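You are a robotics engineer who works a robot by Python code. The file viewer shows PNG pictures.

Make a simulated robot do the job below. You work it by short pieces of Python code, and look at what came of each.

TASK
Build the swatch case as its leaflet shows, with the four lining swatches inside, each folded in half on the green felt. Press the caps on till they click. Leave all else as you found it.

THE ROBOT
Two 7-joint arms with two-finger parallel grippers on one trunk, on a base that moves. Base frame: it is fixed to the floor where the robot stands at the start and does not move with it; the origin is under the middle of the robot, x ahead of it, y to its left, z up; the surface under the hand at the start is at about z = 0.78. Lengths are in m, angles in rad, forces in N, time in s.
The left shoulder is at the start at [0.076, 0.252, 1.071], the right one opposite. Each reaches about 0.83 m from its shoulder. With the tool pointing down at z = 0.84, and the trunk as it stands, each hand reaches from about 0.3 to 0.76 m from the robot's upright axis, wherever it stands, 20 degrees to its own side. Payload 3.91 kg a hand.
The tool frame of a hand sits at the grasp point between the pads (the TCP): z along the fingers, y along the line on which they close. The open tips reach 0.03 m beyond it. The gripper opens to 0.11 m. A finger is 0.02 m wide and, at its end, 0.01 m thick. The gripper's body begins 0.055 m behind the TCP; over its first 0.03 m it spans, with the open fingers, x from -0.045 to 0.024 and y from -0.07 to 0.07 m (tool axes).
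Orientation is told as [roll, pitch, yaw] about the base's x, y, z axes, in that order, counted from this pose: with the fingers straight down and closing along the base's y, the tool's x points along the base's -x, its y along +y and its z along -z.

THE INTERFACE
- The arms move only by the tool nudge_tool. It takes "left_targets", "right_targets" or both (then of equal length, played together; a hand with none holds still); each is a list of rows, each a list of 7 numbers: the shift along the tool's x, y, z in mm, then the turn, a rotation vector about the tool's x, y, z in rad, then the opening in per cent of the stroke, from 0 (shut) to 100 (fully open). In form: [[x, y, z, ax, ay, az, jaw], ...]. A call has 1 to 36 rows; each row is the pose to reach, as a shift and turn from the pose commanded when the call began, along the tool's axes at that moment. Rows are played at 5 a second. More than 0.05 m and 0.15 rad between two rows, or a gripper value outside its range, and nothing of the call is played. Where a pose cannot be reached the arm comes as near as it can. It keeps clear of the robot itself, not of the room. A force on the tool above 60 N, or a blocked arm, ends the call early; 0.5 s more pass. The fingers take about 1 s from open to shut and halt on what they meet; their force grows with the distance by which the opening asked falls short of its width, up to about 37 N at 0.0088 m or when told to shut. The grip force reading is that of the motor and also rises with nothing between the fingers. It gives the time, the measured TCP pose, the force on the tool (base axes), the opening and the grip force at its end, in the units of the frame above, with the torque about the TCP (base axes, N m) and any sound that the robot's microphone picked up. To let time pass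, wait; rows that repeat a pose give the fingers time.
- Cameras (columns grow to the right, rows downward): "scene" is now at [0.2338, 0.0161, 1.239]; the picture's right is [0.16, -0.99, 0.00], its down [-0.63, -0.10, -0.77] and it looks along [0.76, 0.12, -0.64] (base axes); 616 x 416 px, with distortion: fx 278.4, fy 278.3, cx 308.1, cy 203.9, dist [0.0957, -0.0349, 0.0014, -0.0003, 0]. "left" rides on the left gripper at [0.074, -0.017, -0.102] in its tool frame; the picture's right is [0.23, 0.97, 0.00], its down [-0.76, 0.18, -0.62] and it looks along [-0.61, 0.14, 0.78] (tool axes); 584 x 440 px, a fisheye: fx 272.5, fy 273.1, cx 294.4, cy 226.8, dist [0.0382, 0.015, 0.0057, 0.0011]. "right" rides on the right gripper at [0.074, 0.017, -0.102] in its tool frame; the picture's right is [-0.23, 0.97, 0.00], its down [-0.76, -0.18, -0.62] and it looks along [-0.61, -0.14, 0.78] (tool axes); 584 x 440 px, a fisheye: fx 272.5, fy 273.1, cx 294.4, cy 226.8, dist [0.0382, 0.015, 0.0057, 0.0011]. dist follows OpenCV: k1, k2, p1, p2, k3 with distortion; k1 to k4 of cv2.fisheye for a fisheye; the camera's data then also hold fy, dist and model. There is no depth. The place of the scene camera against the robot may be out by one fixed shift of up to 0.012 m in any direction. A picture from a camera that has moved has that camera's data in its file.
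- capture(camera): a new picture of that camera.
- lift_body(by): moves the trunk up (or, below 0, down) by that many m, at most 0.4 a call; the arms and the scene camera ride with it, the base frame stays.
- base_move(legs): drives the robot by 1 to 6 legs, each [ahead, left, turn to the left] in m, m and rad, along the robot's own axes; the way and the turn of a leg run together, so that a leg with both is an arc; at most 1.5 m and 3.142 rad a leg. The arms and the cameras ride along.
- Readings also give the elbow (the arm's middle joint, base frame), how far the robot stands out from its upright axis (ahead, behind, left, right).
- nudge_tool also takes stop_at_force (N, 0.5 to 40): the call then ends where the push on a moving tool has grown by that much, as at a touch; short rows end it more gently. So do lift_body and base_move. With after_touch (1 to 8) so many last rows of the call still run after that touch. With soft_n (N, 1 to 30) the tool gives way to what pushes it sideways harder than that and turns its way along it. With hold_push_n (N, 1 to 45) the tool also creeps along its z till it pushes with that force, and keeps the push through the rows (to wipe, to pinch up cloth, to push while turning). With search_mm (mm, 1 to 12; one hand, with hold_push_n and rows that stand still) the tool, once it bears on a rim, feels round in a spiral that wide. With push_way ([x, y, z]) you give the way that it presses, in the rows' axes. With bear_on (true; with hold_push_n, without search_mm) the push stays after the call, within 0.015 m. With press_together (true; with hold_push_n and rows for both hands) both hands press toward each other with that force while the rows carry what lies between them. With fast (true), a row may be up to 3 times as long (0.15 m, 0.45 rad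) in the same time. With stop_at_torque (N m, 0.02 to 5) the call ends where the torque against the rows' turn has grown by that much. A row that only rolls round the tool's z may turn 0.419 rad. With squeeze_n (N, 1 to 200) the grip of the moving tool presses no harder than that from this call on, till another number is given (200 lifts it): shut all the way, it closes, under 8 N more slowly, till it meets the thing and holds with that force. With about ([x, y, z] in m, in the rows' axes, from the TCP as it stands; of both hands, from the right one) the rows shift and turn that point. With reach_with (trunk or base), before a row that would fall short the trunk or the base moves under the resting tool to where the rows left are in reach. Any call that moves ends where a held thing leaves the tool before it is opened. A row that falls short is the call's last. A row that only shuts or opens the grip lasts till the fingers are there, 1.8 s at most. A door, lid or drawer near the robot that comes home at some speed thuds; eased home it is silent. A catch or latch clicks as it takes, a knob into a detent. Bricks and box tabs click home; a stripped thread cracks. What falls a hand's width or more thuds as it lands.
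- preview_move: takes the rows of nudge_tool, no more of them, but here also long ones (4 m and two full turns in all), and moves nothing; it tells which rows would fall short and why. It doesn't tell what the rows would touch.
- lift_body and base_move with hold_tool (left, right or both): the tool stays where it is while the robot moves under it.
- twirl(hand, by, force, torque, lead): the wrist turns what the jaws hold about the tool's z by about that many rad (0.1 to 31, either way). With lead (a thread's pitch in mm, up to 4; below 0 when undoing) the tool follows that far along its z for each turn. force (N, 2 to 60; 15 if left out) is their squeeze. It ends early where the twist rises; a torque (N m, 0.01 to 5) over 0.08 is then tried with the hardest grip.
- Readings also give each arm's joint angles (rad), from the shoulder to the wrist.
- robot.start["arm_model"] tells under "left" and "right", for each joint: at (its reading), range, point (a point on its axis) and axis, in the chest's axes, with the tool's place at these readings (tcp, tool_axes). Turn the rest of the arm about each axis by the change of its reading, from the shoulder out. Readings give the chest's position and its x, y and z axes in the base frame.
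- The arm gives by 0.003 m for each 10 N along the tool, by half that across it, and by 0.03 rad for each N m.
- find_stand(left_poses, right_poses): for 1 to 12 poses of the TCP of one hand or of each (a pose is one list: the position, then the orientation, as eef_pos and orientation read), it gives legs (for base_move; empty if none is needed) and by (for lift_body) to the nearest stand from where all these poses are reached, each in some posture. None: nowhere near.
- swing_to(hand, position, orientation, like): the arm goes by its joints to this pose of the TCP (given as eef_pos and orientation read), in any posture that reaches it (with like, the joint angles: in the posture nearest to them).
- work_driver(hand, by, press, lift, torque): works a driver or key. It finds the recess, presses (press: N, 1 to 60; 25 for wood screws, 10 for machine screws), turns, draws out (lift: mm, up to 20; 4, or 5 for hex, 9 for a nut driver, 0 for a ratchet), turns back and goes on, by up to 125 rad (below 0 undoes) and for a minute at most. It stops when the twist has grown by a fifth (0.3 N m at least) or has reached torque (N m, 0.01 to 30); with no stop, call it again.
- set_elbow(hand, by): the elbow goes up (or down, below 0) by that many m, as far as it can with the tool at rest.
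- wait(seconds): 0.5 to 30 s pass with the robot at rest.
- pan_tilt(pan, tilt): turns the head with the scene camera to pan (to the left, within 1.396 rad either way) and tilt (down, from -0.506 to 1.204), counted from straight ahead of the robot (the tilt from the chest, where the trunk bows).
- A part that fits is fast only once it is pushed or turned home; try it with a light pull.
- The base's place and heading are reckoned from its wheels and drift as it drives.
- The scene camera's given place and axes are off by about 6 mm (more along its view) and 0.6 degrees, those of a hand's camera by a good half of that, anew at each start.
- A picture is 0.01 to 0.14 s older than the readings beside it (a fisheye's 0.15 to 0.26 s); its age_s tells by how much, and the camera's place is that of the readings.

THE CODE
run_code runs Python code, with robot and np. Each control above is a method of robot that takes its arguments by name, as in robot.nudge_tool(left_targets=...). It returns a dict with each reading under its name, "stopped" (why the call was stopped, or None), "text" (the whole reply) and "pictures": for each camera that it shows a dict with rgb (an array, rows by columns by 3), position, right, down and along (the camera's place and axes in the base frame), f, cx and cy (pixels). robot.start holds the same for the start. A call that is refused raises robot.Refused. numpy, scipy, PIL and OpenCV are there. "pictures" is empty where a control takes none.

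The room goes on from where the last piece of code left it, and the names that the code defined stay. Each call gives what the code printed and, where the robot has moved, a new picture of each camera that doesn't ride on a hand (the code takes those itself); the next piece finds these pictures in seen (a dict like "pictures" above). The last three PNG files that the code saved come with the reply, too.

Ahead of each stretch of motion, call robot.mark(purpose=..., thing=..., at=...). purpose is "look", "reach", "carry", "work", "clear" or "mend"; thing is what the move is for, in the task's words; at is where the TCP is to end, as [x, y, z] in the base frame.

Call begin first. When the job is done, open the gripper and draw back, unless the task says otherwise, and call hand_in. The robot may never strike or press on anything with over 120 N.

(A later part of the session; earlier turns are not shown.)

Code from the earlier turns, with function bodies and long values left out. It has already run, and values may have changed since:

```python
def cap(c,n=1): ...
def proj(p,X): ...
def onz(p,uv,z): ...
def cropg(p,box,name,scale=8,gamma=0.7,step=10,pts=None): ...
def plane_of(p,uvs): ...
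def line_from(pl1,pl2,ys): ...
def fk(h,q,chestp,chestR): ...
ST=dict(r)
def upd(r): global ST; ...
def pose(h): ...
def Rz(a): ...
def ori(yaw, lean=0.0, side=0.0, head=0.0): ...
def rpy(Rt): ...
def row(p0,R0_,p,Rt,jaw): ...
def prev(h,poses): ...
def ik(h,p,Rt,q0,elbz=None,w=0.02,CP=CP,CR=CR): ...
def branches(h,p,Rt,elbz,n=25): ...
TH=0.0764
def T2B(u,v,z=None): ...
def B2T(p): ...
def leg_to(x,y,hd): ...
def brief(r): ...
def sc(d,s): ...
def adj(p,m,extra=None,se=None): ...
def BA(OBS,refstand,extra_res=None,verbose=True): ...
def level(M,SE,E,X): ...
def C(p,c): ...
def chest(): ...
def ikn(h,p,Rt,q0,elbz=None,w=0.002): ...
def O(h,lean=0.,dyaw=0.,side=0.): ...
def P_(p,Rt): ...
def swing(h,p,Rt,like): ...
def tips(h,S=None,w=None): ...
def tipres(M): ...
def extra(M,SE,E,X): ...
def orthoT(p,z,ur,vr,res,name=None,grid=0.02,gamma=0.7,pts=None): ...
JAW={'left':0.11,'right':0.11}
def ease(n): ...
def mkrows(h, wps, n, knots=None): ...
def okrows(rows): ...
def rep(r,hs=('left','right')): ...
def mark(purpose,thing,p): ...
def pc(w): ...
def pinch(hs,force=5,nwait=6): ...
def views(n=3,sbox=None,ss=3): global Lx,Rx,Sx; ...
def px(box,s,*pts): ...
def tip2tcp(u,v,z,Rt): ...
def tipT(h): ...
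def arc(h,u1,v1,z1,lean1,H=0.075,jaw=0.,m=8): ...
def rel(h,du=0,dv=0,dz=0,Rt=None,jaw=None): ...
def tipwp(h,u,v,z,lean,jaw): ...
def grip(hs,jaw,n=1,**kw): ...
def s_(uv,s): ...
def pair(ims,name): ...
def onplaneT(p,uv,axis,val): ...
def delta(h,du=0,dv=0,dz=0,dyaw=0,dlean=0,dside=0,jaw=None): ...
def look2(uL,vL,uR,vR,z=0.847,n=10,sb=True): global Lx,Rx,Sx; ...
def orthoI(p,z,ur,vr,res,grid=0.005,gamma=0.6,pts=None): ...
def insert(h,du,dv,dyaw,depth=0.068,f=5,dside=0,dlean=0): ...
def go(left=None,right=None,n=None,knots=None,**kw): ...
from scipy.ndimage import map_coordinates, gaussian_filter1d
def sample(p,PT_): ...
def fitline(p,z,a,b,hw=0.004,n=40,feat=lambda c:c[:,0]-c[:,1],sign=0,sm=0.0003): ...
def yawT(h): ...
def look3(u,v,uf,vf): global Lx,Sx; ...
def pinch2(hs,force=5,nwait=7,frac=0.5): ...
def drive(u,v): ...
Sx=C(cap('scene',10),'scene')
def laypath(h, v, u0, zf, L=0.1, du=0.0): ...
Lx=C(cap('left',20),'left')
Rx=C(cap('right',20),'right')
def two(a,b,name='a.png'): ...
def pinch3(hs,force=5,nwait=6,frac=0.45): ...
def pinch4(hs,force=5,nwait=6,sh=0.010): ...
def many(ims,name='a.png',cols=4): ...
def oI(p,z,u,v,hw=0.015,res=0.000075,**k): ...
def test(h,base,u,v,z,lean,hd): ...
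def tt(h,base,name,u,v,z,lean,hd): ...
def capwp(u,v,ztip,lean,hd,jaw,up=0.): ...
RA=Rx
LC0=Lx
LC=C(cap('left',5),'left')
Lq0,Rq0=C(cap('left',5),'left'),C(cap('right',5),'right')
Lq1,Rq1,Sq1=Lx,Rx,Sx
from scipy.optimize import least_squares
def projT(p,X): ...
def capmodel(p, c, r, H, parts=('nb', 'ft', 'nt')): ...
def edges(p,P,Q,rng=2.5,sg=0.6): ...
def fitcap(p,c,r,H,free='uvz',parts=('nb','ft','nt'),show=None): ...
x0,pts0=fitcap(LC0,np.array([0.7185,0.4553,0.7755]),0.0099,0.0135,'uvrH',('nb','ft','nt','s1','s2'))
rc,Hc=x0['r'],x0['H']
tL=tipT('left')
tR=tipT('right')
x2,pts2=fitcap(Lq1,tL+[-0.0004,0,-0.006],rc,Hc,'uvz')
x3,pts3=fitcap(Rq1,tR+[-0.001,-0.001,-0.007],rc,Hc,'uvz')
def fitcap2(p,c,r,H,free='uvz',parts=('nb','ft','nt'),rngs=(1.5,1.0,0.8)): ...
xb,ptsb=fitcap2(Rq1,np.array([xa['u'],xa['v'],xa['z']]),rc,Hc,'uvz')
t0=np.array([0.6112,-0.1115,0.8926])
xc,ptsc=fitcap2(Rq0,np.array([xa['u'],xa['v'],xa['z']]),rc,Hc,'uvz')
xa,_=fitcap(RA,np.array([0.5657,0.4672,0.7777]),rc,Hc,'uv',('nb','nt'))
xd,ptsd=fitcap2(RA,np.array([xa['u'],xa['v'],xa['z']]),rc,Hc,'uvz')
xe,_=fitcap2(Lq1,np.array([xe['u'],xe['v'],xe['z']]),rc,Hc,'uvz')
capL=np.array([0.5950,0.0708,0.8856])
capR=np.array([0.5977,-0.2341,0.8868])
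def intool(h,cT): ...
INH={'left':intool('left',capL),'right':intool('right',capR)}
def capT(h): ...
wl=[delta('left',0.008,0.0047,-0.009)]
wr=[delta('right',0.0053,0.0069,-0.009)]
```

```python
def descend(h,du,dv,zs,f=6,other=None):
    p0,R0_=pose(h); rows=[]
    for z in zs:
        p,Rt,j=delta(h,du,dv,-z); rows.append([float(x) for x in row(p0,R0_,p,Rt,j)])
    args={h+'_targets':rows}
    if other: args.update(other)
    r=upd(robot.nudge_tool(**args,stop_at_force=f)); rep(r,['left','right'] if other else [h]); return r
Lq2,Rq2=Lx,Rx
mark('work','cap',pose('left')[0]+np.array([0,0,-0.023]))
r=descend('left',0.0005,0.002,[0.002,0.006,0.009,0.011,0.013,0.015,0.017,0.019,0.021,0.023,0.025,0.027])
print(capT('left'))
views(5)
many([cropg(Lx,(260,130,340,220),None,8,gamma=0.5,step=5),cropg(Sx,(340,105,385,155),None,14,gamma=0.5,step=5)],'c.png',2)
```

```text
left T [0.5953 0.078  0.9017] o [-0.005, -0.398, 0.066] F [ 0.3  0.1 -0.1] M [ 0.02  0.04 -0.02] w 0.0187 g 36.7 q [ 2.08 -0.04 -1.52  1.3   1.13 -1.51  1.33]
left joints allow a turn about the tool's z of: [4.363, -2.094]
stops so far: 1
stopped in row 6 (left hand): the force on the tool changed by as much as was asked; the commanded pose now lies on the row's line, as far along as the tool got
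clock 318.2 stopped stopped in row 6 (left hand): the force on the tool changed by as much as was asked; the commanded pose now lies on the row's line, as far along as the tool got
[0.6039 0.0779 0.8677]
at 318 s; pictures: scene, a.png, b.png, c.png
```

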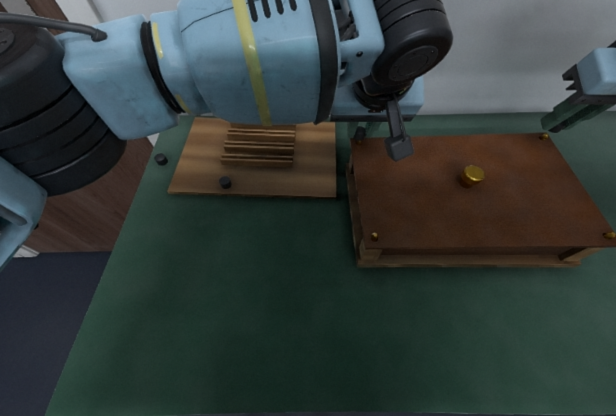

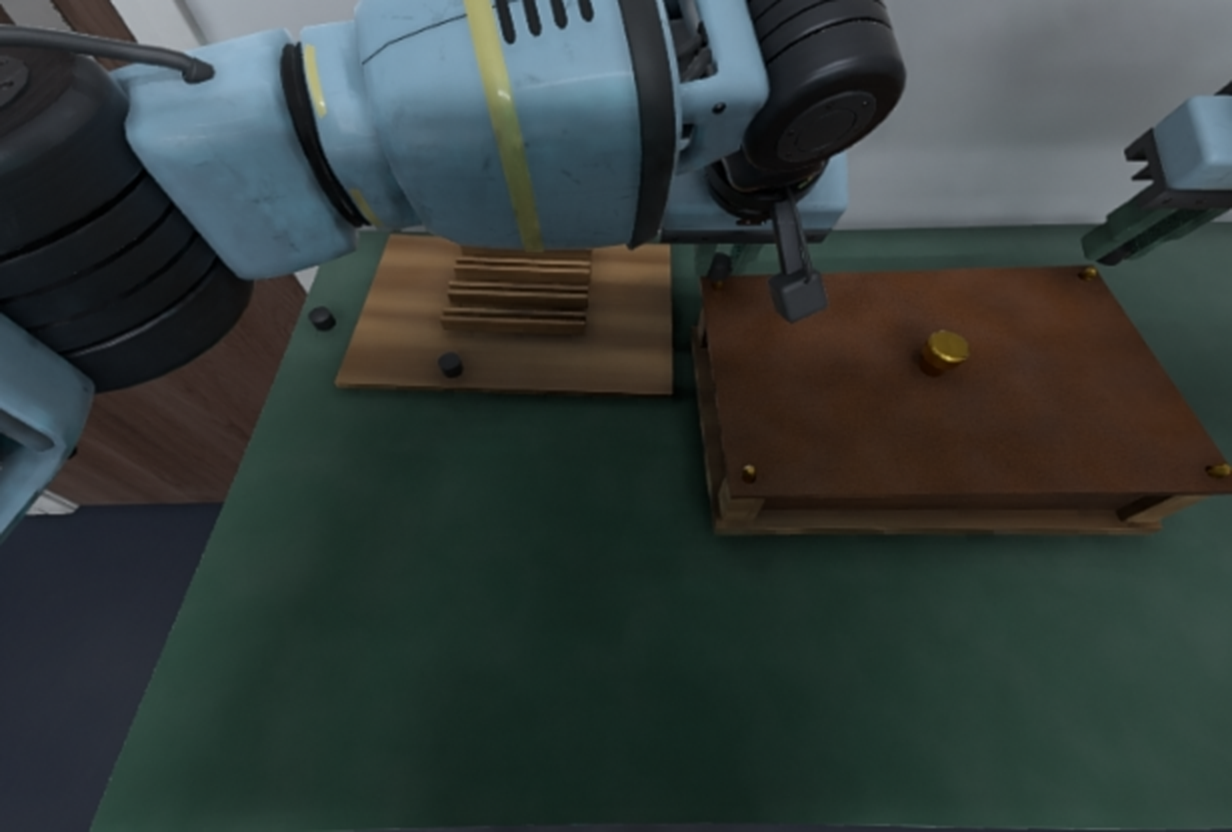

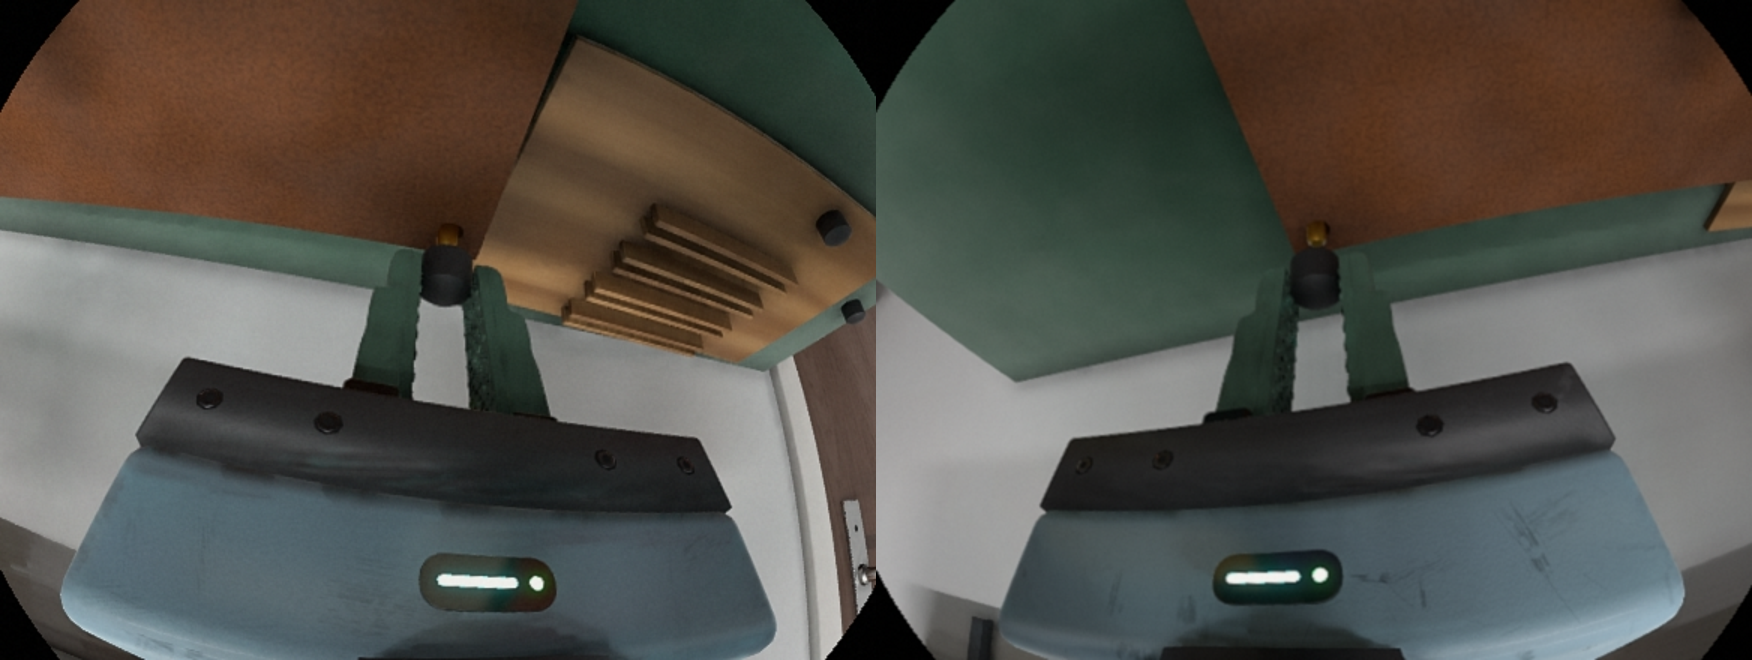

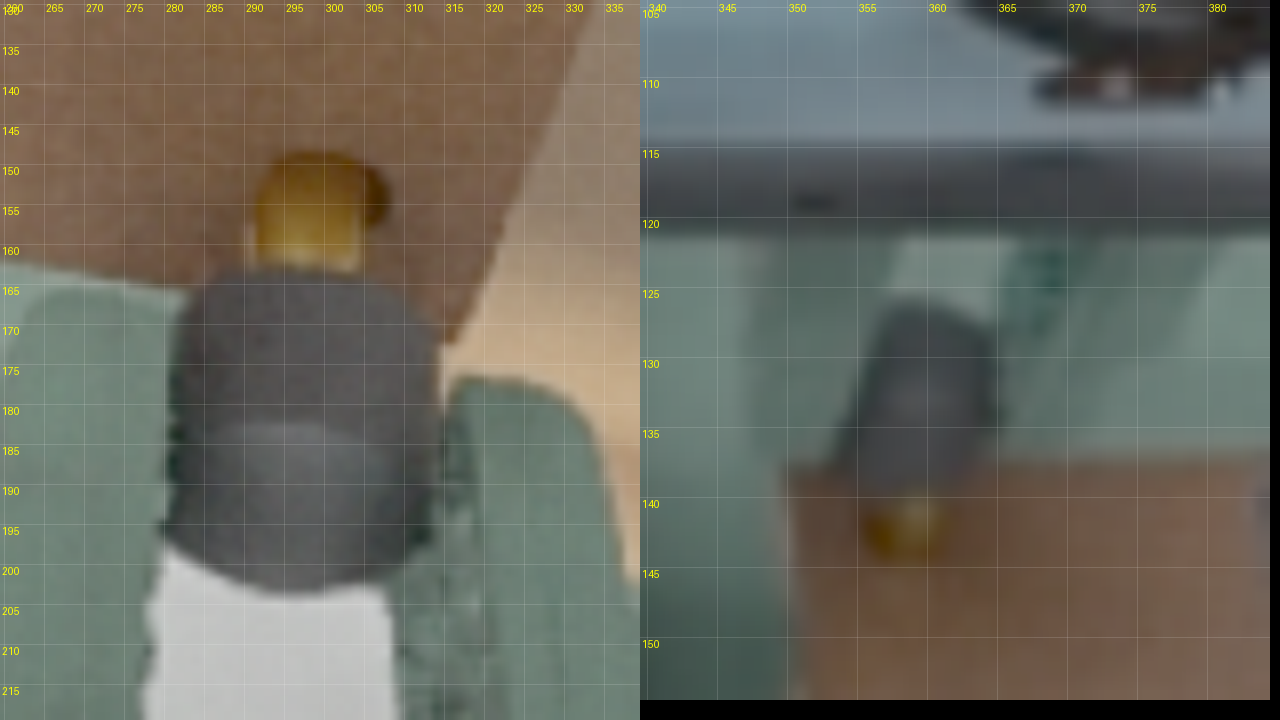

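```python
Lq3=Lx
many([oI(Lq2,0.8635,0.598,0.077,0.02,0.00006),oI(Lq3,0.8635,0.598,0.077,0.02,0.00006)],'a.png',2)
cam=B2T(Lq3['position']); c=capT('left'); print(cam,c)
for zb in (0.8635,0.8645,0.8655):
    s=(cam[2]-zb)/(cam[2]-c[2]); print(zb,round(s,4),(cam+(c-cam)*s).round(4),'r',rc*s,'H',Hc*s)
```

```text
[0.4865 0.0611 0.9678] [0.6039 0.0779 0.8677]
0.8635 1.0419 [0.6088 0.0786 0.8635] r 0.010001965186005414 H 0.014602416886957124
0.8645 1.032 [0.6076 0.0785 0.8645] r 0.009906090666255158 H 0.014462444423526746
0.8655 1.022 [0.6065 0.0783 0.8655] r 0.009810216146504899 H 0.014322471960096367
at 318 s; pictures: a.png
```

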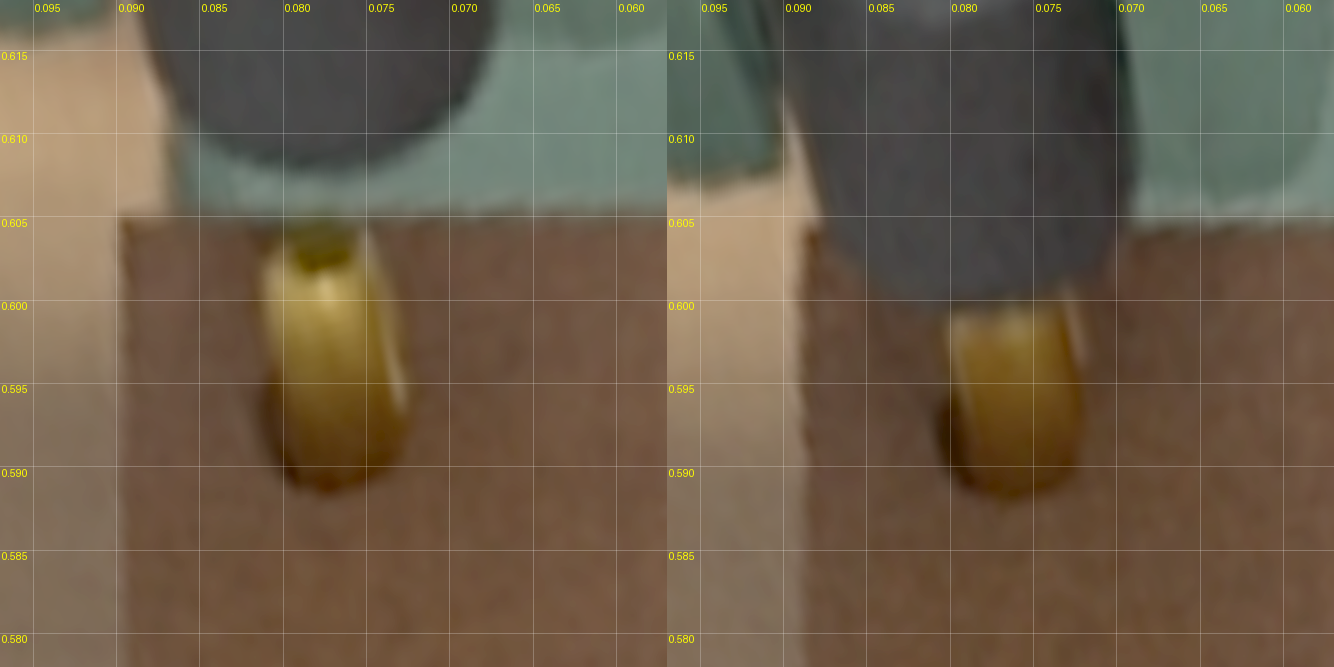

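```python
for h,pic in (('left',Lq3),('right',C(cap('right',1),'right'))):
    cam=B2T(pic['position']); c=capT(h); c2=cam+(c-cam)*1.04; INH[h]=intool(h,c2); print(h,c2,INH[h])
rc,Hc=rc*1.04,Hc*1.04
cl,cr=capT('left'),capT('right')
wl=[delta('left',-0.001,0,0.0017),delta('left',0.6027-cl[0],0.0766-cl[1]-0.0005,0.002)]
wr=[delta('right',-0.001,0.001,-0.001),delta('right',0.6033-cr[0],-0.2253-cr[1],-0.005)]
mark('mend','caps',wl[-1][0])
r=go(left=wl,right=wr,n=4,knots=[0,0.3,1])
views(8); Lq4,Rq4=Lx,Rx
print(capT('left'),capT('right'))
many([oI(Lq2,0.8635,0.598,0.077,0.02,0.00008),oI(Lq4,0.8635,0.598,0.077,0.02,0.00008),oI(Rq2,0.8647,0.600,-0.226,0.02,0.00008),oI(Rq4,0.8647,0.600,-0.226,0.02,0.00008)],'c.png',2)
```

```text
left [0.6086 0.0786 0.8637] [0.0025 0.001  0.0402]
right [ 0.6069 -0.2281  0.8734] [ 0.0031 -0.0012  0.0399]
left T [0.5887 0.0755 0.9037] o [-0.005, -0.398, 0.068] F [ 0.2 -0.   0. ] M [ 0.02  0.03 -0.03] w 0.0187 g 37.2 q [ 2.08 -0.04 -1.51  1.32  1.13 -1.52  1.35]
right T [ 0.595  -0.2235  0.9081] o [-0.003, -0.292, 0.072] F [ 0.8 -0.2  0.4] M [0.03 0.12 0.02] w 0.0187 g 37.1 q [ 1.92  1.07 -1.26  1.69 -1.82  1.47 -2.55]
left joints allow a turn about the tool's z of: [4.363, -2.094]
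right joints allow a turn about the tool's z of: [5.585, -0.349]
stops so far: 1
clock 319.5 stopped None
[0.602  0.0761 0.8657] [ 0.6035 -0.2248  0.869 ]
at 319 s; pictures: scene, a.png, b.png, c.png
```

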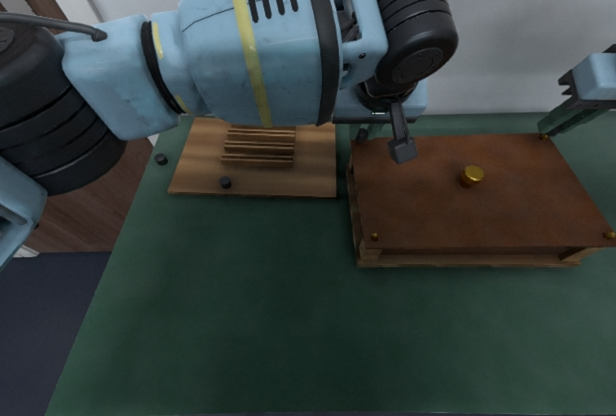

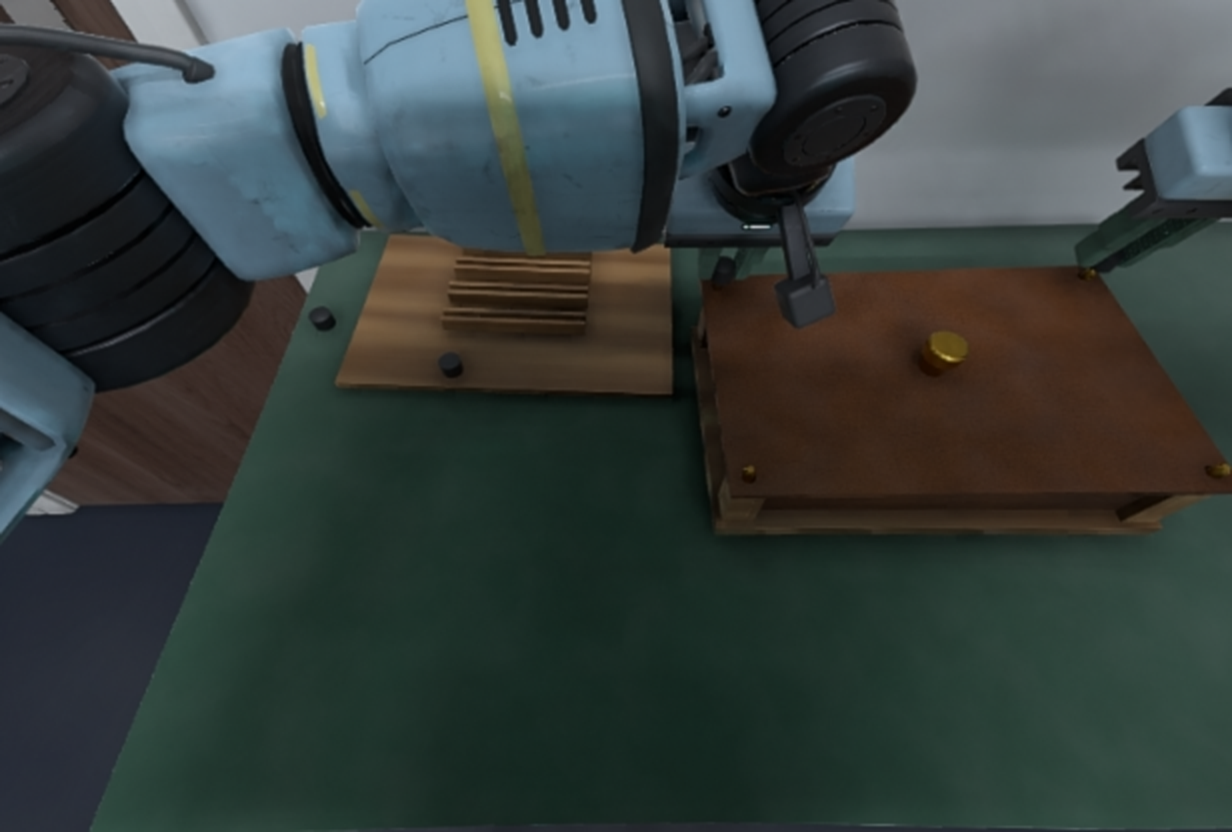

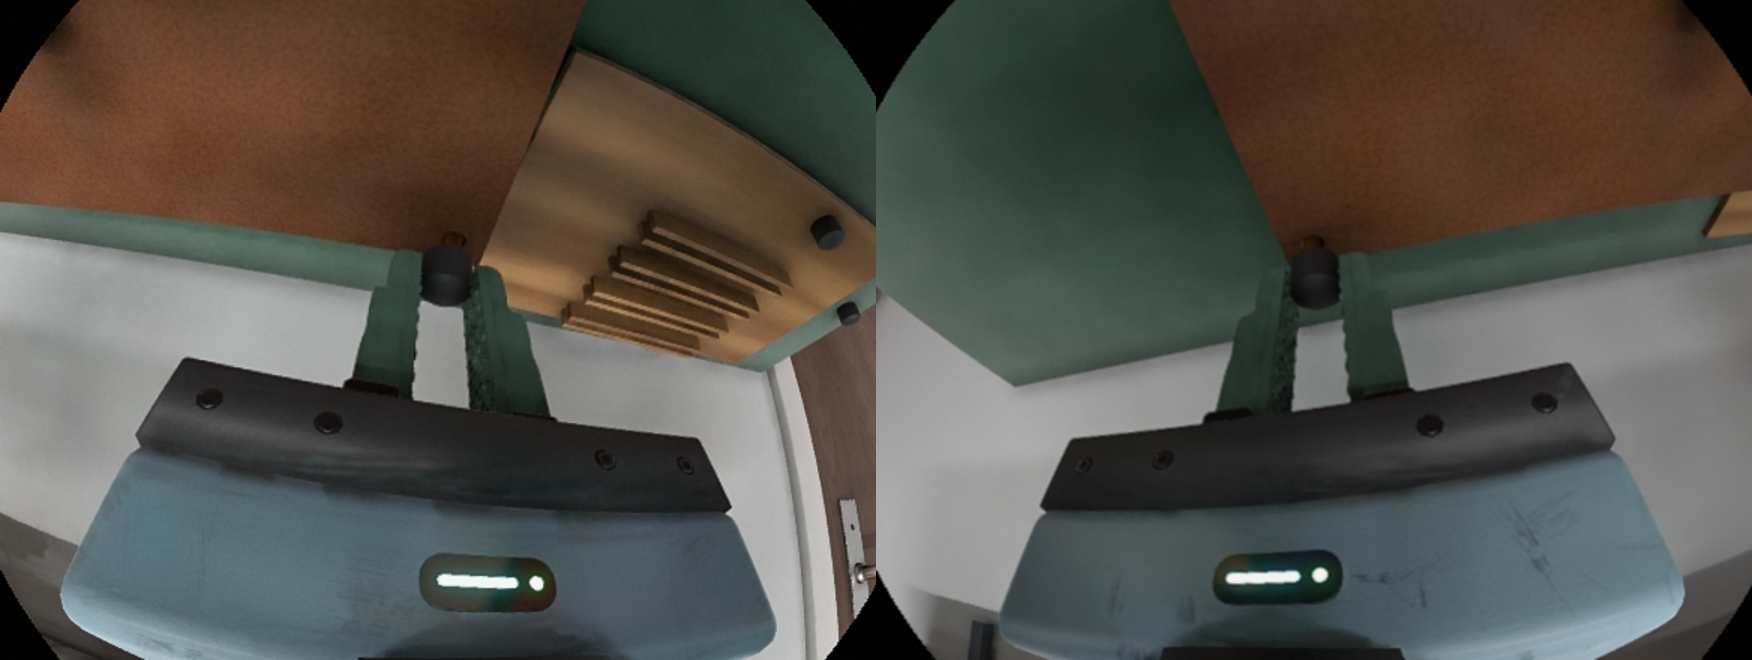

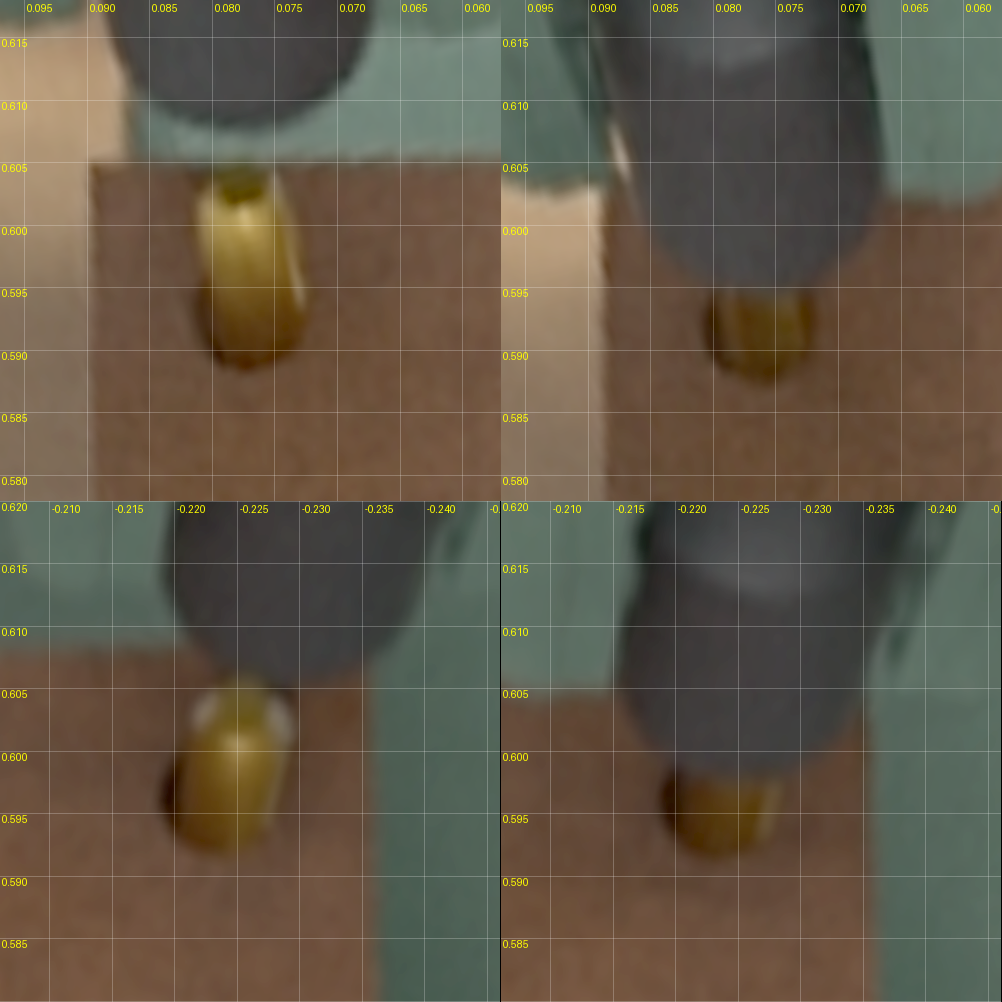

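```python
mark('work','cap',pose('left')[0]+np.array([0,0,-0.012]))
r=descend('left',0.0005,0.0003,list(np.arange(0.0015,0.0171,0.0015)))
print(capT('left'))
views(5)
many([cropg(Lx,(260,130,340,220),None,8,gamma=0.5,step=5),cropg(Sx,(340,105,385,155),None,14,gamma=0.5,step=5)],'c.png',2)
```

```text
left T [0.5896 0.076  0.8934] o [-0.006, -0.398, 0.066] F [ 0.4 -0.   0.4] M [ 0.03 -0.   -0.02] w 0.0187 g 36.8 q [ 2.06 -0.04 -1.52  1.32  1.12 -1.51  1.35]
left joints allow a turn about the tool's z of: [4.363, -2.094]
stops so far: 1
stopped in row 10 (left hand): the force on the tool changed by as much as was asked; the commanded pose now lies on the row's line, as far along as the tool got
clock 322.0 stopped stopped in row 10 (left hand): the force on the tool changed by as much as was asked; the commanded pose now lies on the row's line, as far along as the tool got
[0.6029 0.0766 0.8554]
at 322 s; pictures: scene, a.png, b.png, c.png
```

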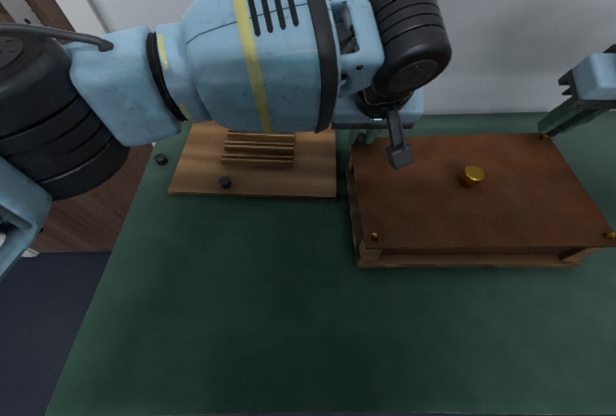

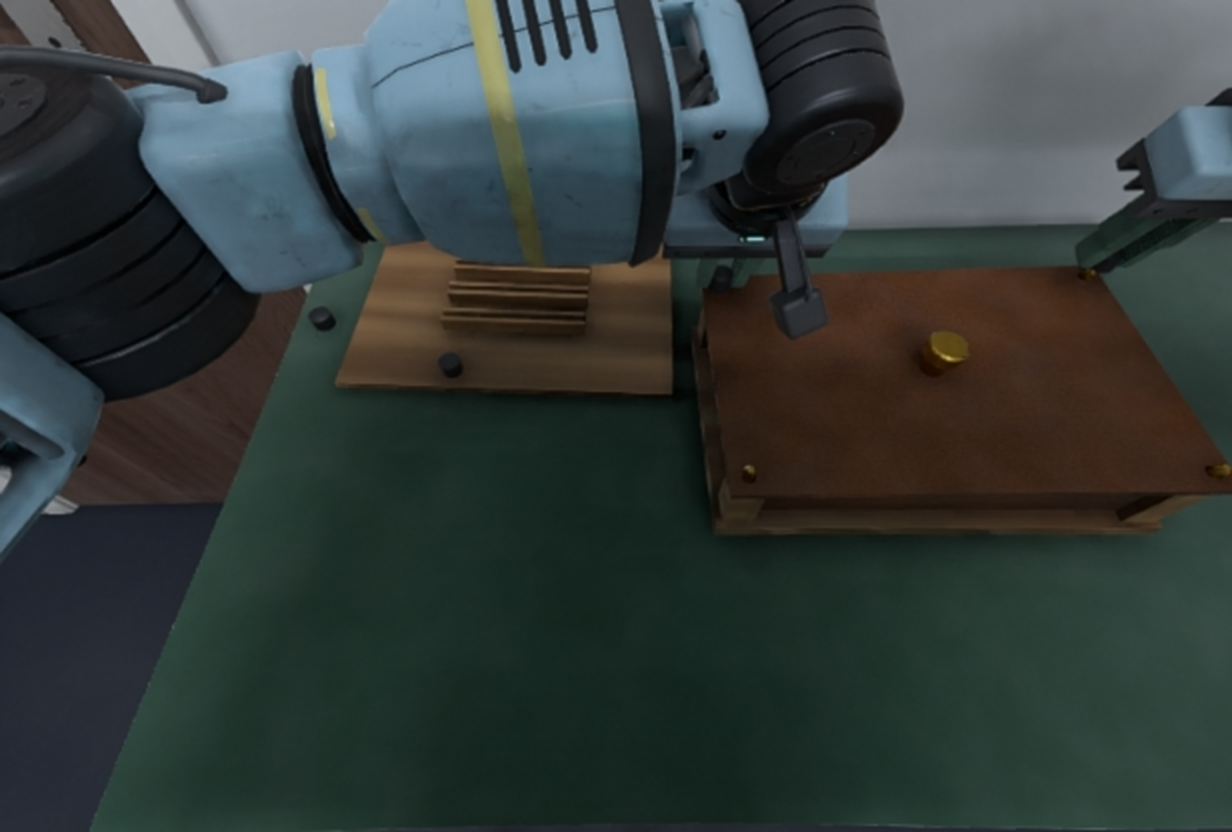

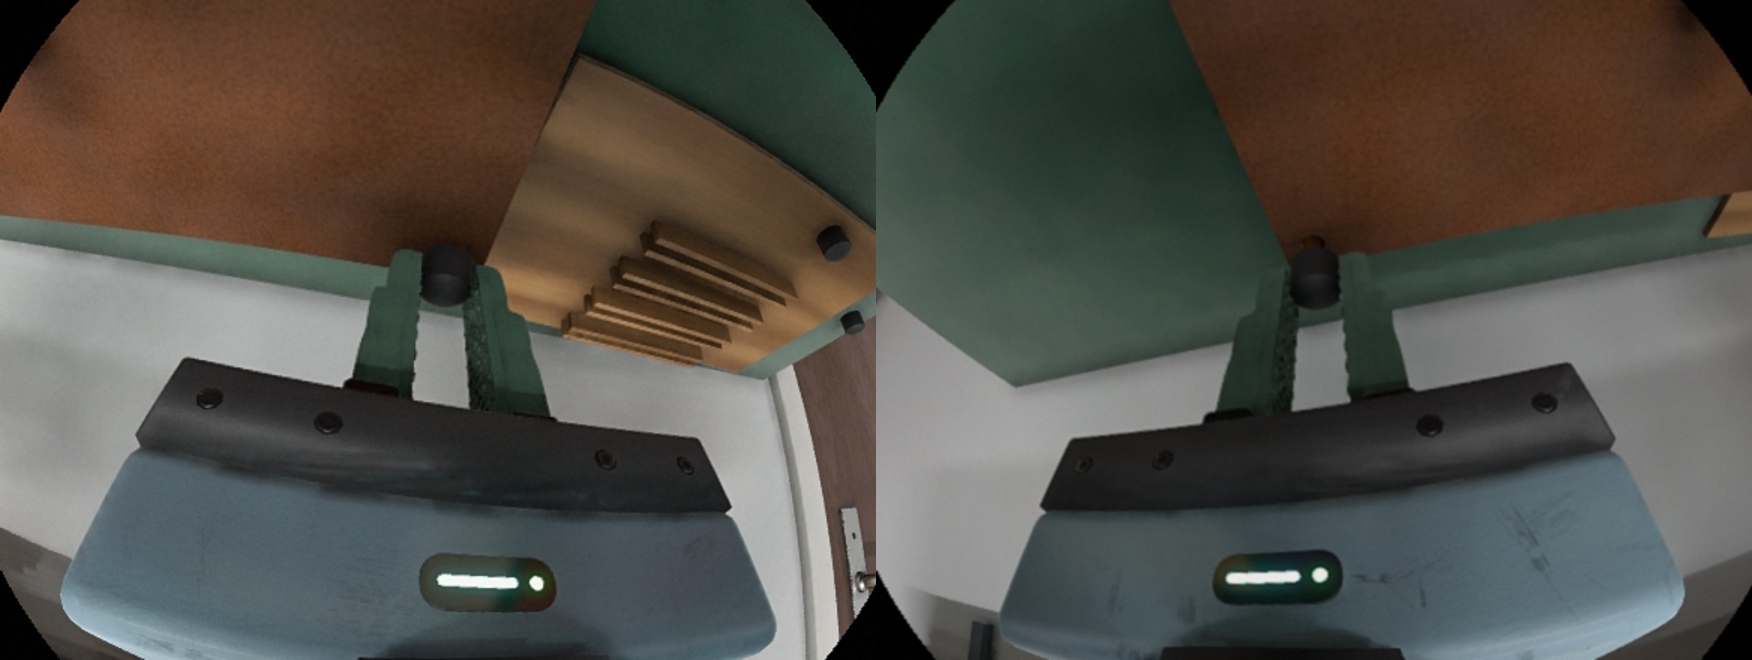

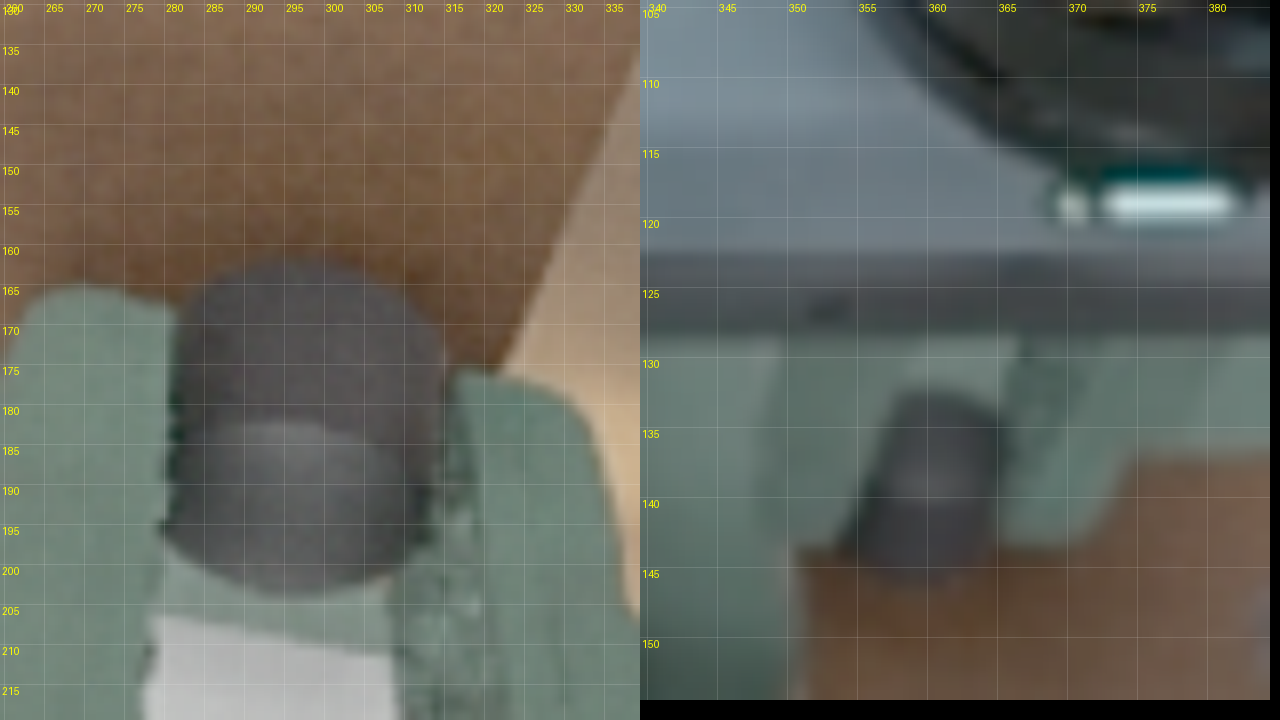

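```python
def press(h,F,n=7):
    p,R_=pose(h); way=R_.T@np.array([0,0,-1.])
    r=upd(robot.nudge_tool(**{h+'_targets':[[0,0,0,0,0,0,pc(JAW[h])]]*n},hold_push_n=F,push_way=[float(x) for x in way])); rep(r,[h]); return r
r=press('left',25)
print(capT('left'))
views(3)
many([cropg(Lx,(260,130,340,220),None,8,gamma=0.5,step=5),cropg(Sx,(340,105,385,155),None,14,gamma=0.5,step=5)],'c.png',2)
```

```text
left T [0.5895 0.0763 0.8922] o [-0.009, -0.415, 0.072] F [ 0.3  3.3 24. ] M [ 0.1  -0.16  0.03] w 0.0187 g 37.1 q [ 2.05 -0.04 -1.52  1.32  1.09 -1.51  1.36]
left_mean force: [-0.11, 2.32, 19.51]
right_mean force: [0.9, 0.06, 0.35]
left joints allow a turn about the tool's z of: [4.363, -2.094]
heard: snap
stops so far: 1
clock 323.6 stopped None
[0.6035 0.0769 0.8544]
at 324 s; pictures: scene, a.png, b.png, c.png
```

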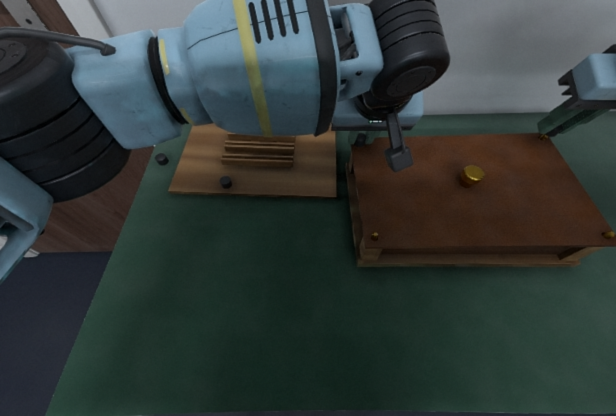

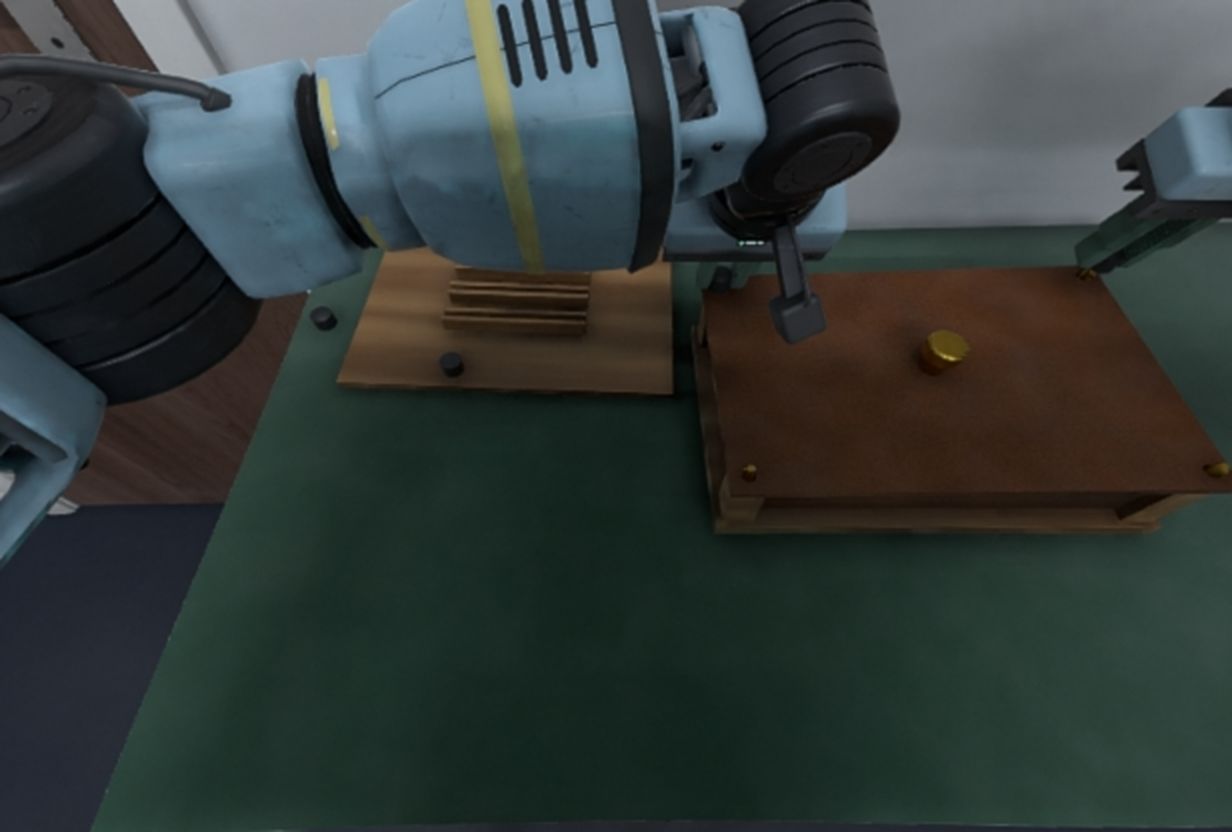

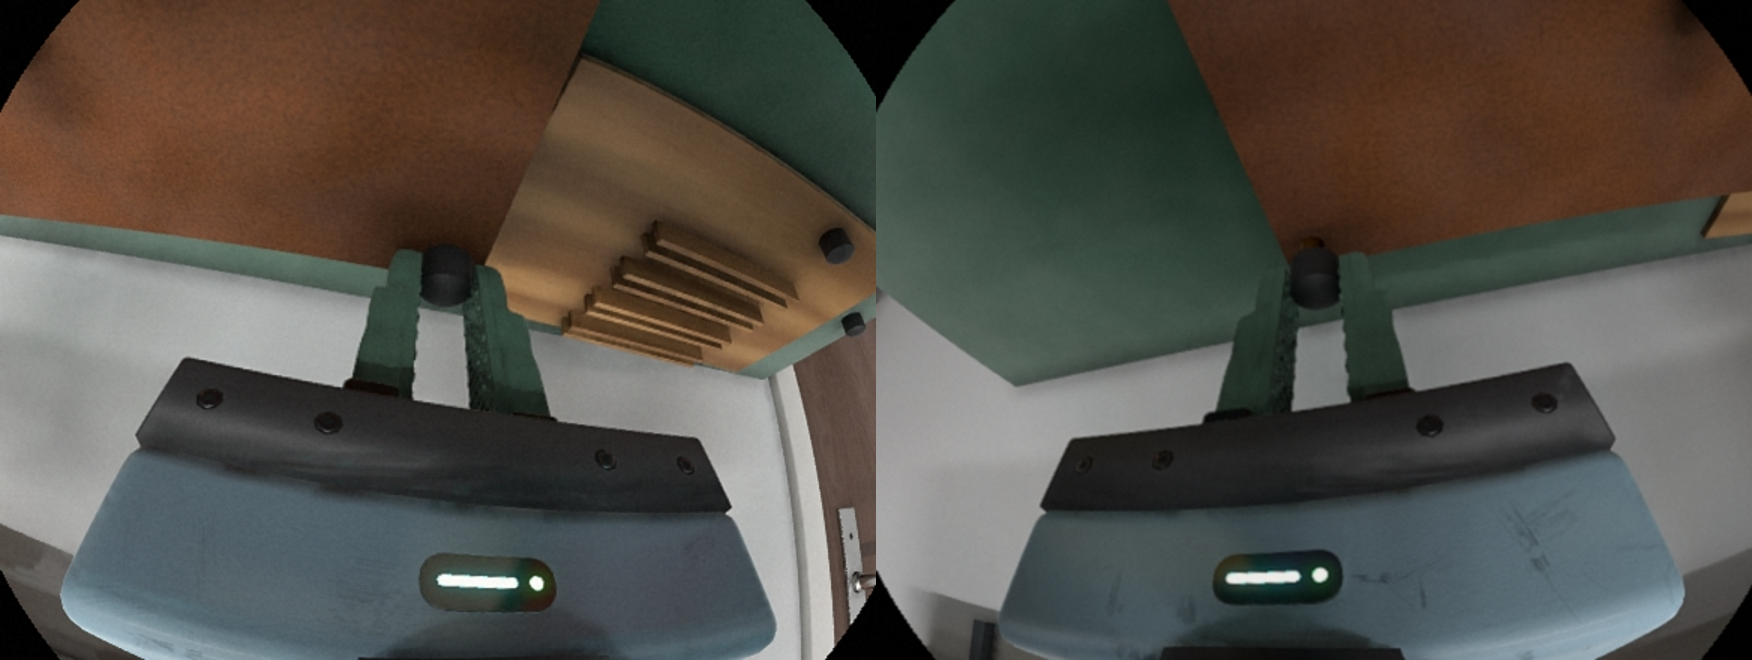

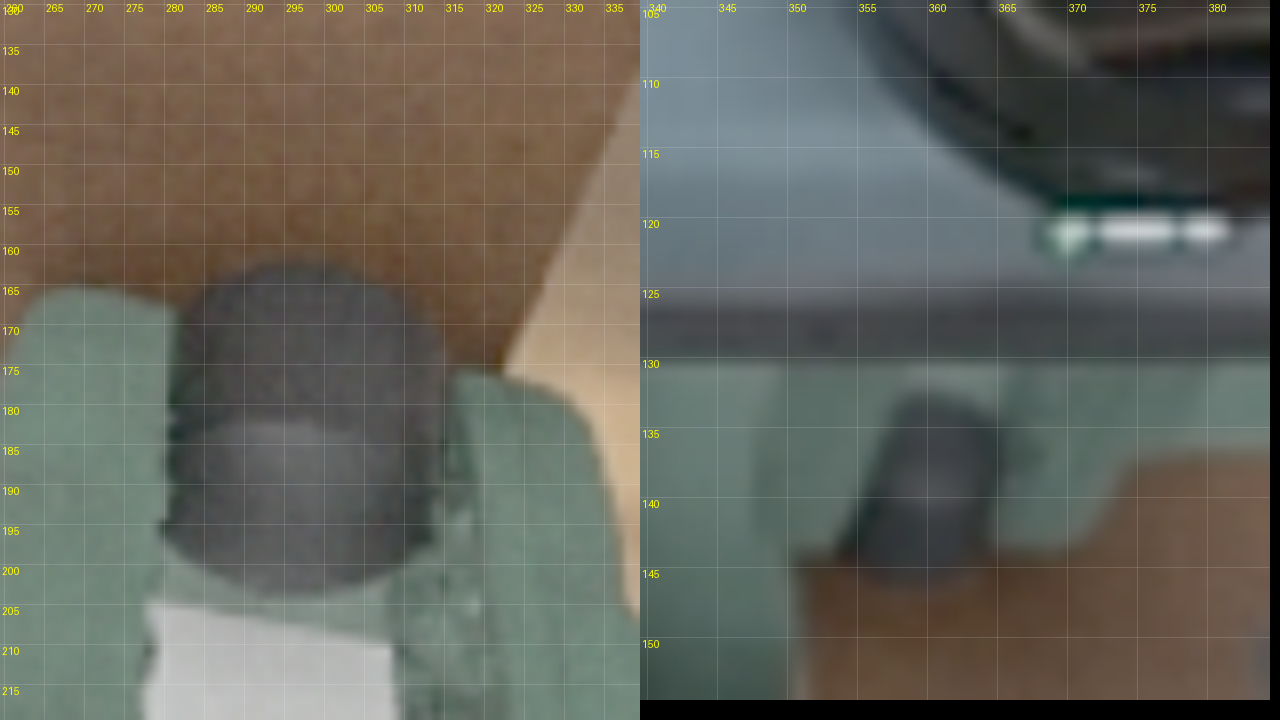

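```python
Rq5=C(cap('right',5),'right')
print({k:ST[k] for k in ('left_ft_force','left_eef_pos')})
rr=robot.capture(camera='right'); print({k:v for k,v in rr.items() if k in('left_ft_force','left_eef_pos','right_eef_pos')})
many([oI(Rq4,0.8647,0.600,-0.226,0.02,0.00008),oI(Rq5,0.8647,0.600,-0.226,0.02,0.00008)],'c.png',2)
d=np.abs(Rq5['rgb'][140:175,270:320].astype(float)-Rq4['rgb'][140:175,270:320]).mean(); print('picture change',d)
mark('work','cap',pose('right')[0]+np.array([0,0,-0.013]))
r=descend('right',0.0003,-0.0002,list(np.arange(0.0015,0.0201,0.0015)))
rep(r,['left']); print(capT('right'))
```

```text
{'left_ft_force': [0.0, 3.3, 24.0], 'left_eef_pos': [0.582, 0.1211, 0.8922]}
{}
picture change 1.2592380952380953
right T [ 0.5945 -0.2238  0.9015] o [-0.003, -0.291, 0.07] F [0.7 0.  0.4] M [0.01 0.1  0.01] w 0.0187 g 37.3 q [ 1.9   1.07 -1.26  1.69 -1.83  1.46 -2.55]
right joints allow a turn about the tool's z of: [5.585, -0.349]
stops so far: 1
stopped in row 9 (right hand): the force on the tool changed by as much as was asked; the commanded pose now lies on the row's line, as far along as the tool got
clock 325.8 stopped stopped in row 9 (right hand): the force on the tool changed by as much as was asked; the commanded pose now lies on the row's line, as far along as the tool got
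left T [0.5897 0.0762 0.8921] o [-0.007, -0.414, 0.073] F [-2.1  2.5  1.3] M [0.07 0.11 0.03] w 0.0187 g 36.5 q [ 2.05 -0.04 -1.52  1.33  1.09 -1.51  1.36]
right joints allow a turn about the tool's z of: [5.585, -0.349]
stops so far: 1
stopped in row 9 (right hand): the force on the tool changed by as much as was asked; the commanded pose now lies on the row's line, as far along as the tool got
clock 325.8 stopped stopped in row 9 (right hand): the force on the tool changed by as much as was asked; the commanded pose now lies on the row's line, as far along as the tool got
[ 0.603  -0.2252  0.8624]
at 326 s; pictures: scene, c.png
```

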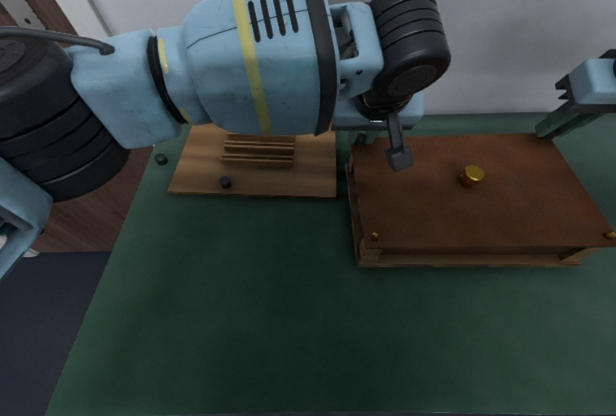

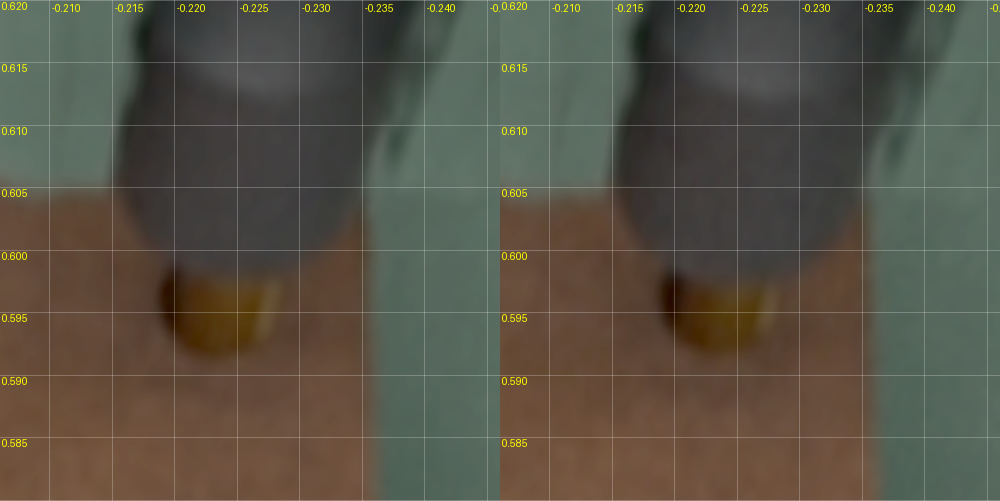

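```python
views(8); Rq6=Rx
xa,pts=fitcap2(Rx,capT('right'),rc,Hc,'uvz'); print(capT('right'))
many([oI(Rq4,0.8647,0.603,-0.226,0.03,0.0001),oI(Rq6,0.8647,0.603,-0.226,0.03,0.0001),cropg(Rx,(255,135,330,215),None,8,gamma=0.5,step=5,pts=None)],'a.png',3)
many([cropg(Sx,(520,115,570,150),None,14,gamma=0.5,step=5),cropg(Sq1,(520,115,570,150),None,14,gamma=0.5,step=5)],'c.png',2)
```

```text
{'u': 0.60367, 'v': -0.22508, 'z': 0.86194, 'r': 0.00998, 'H': 0.01458} rms 0.25 {'nt': -0.25, 'nb': 0.16, 'ft': -0.09}
[ 0.603  -0.2252  0.8624]
at 326 s; pictures: b.png, a.png, c.png
```

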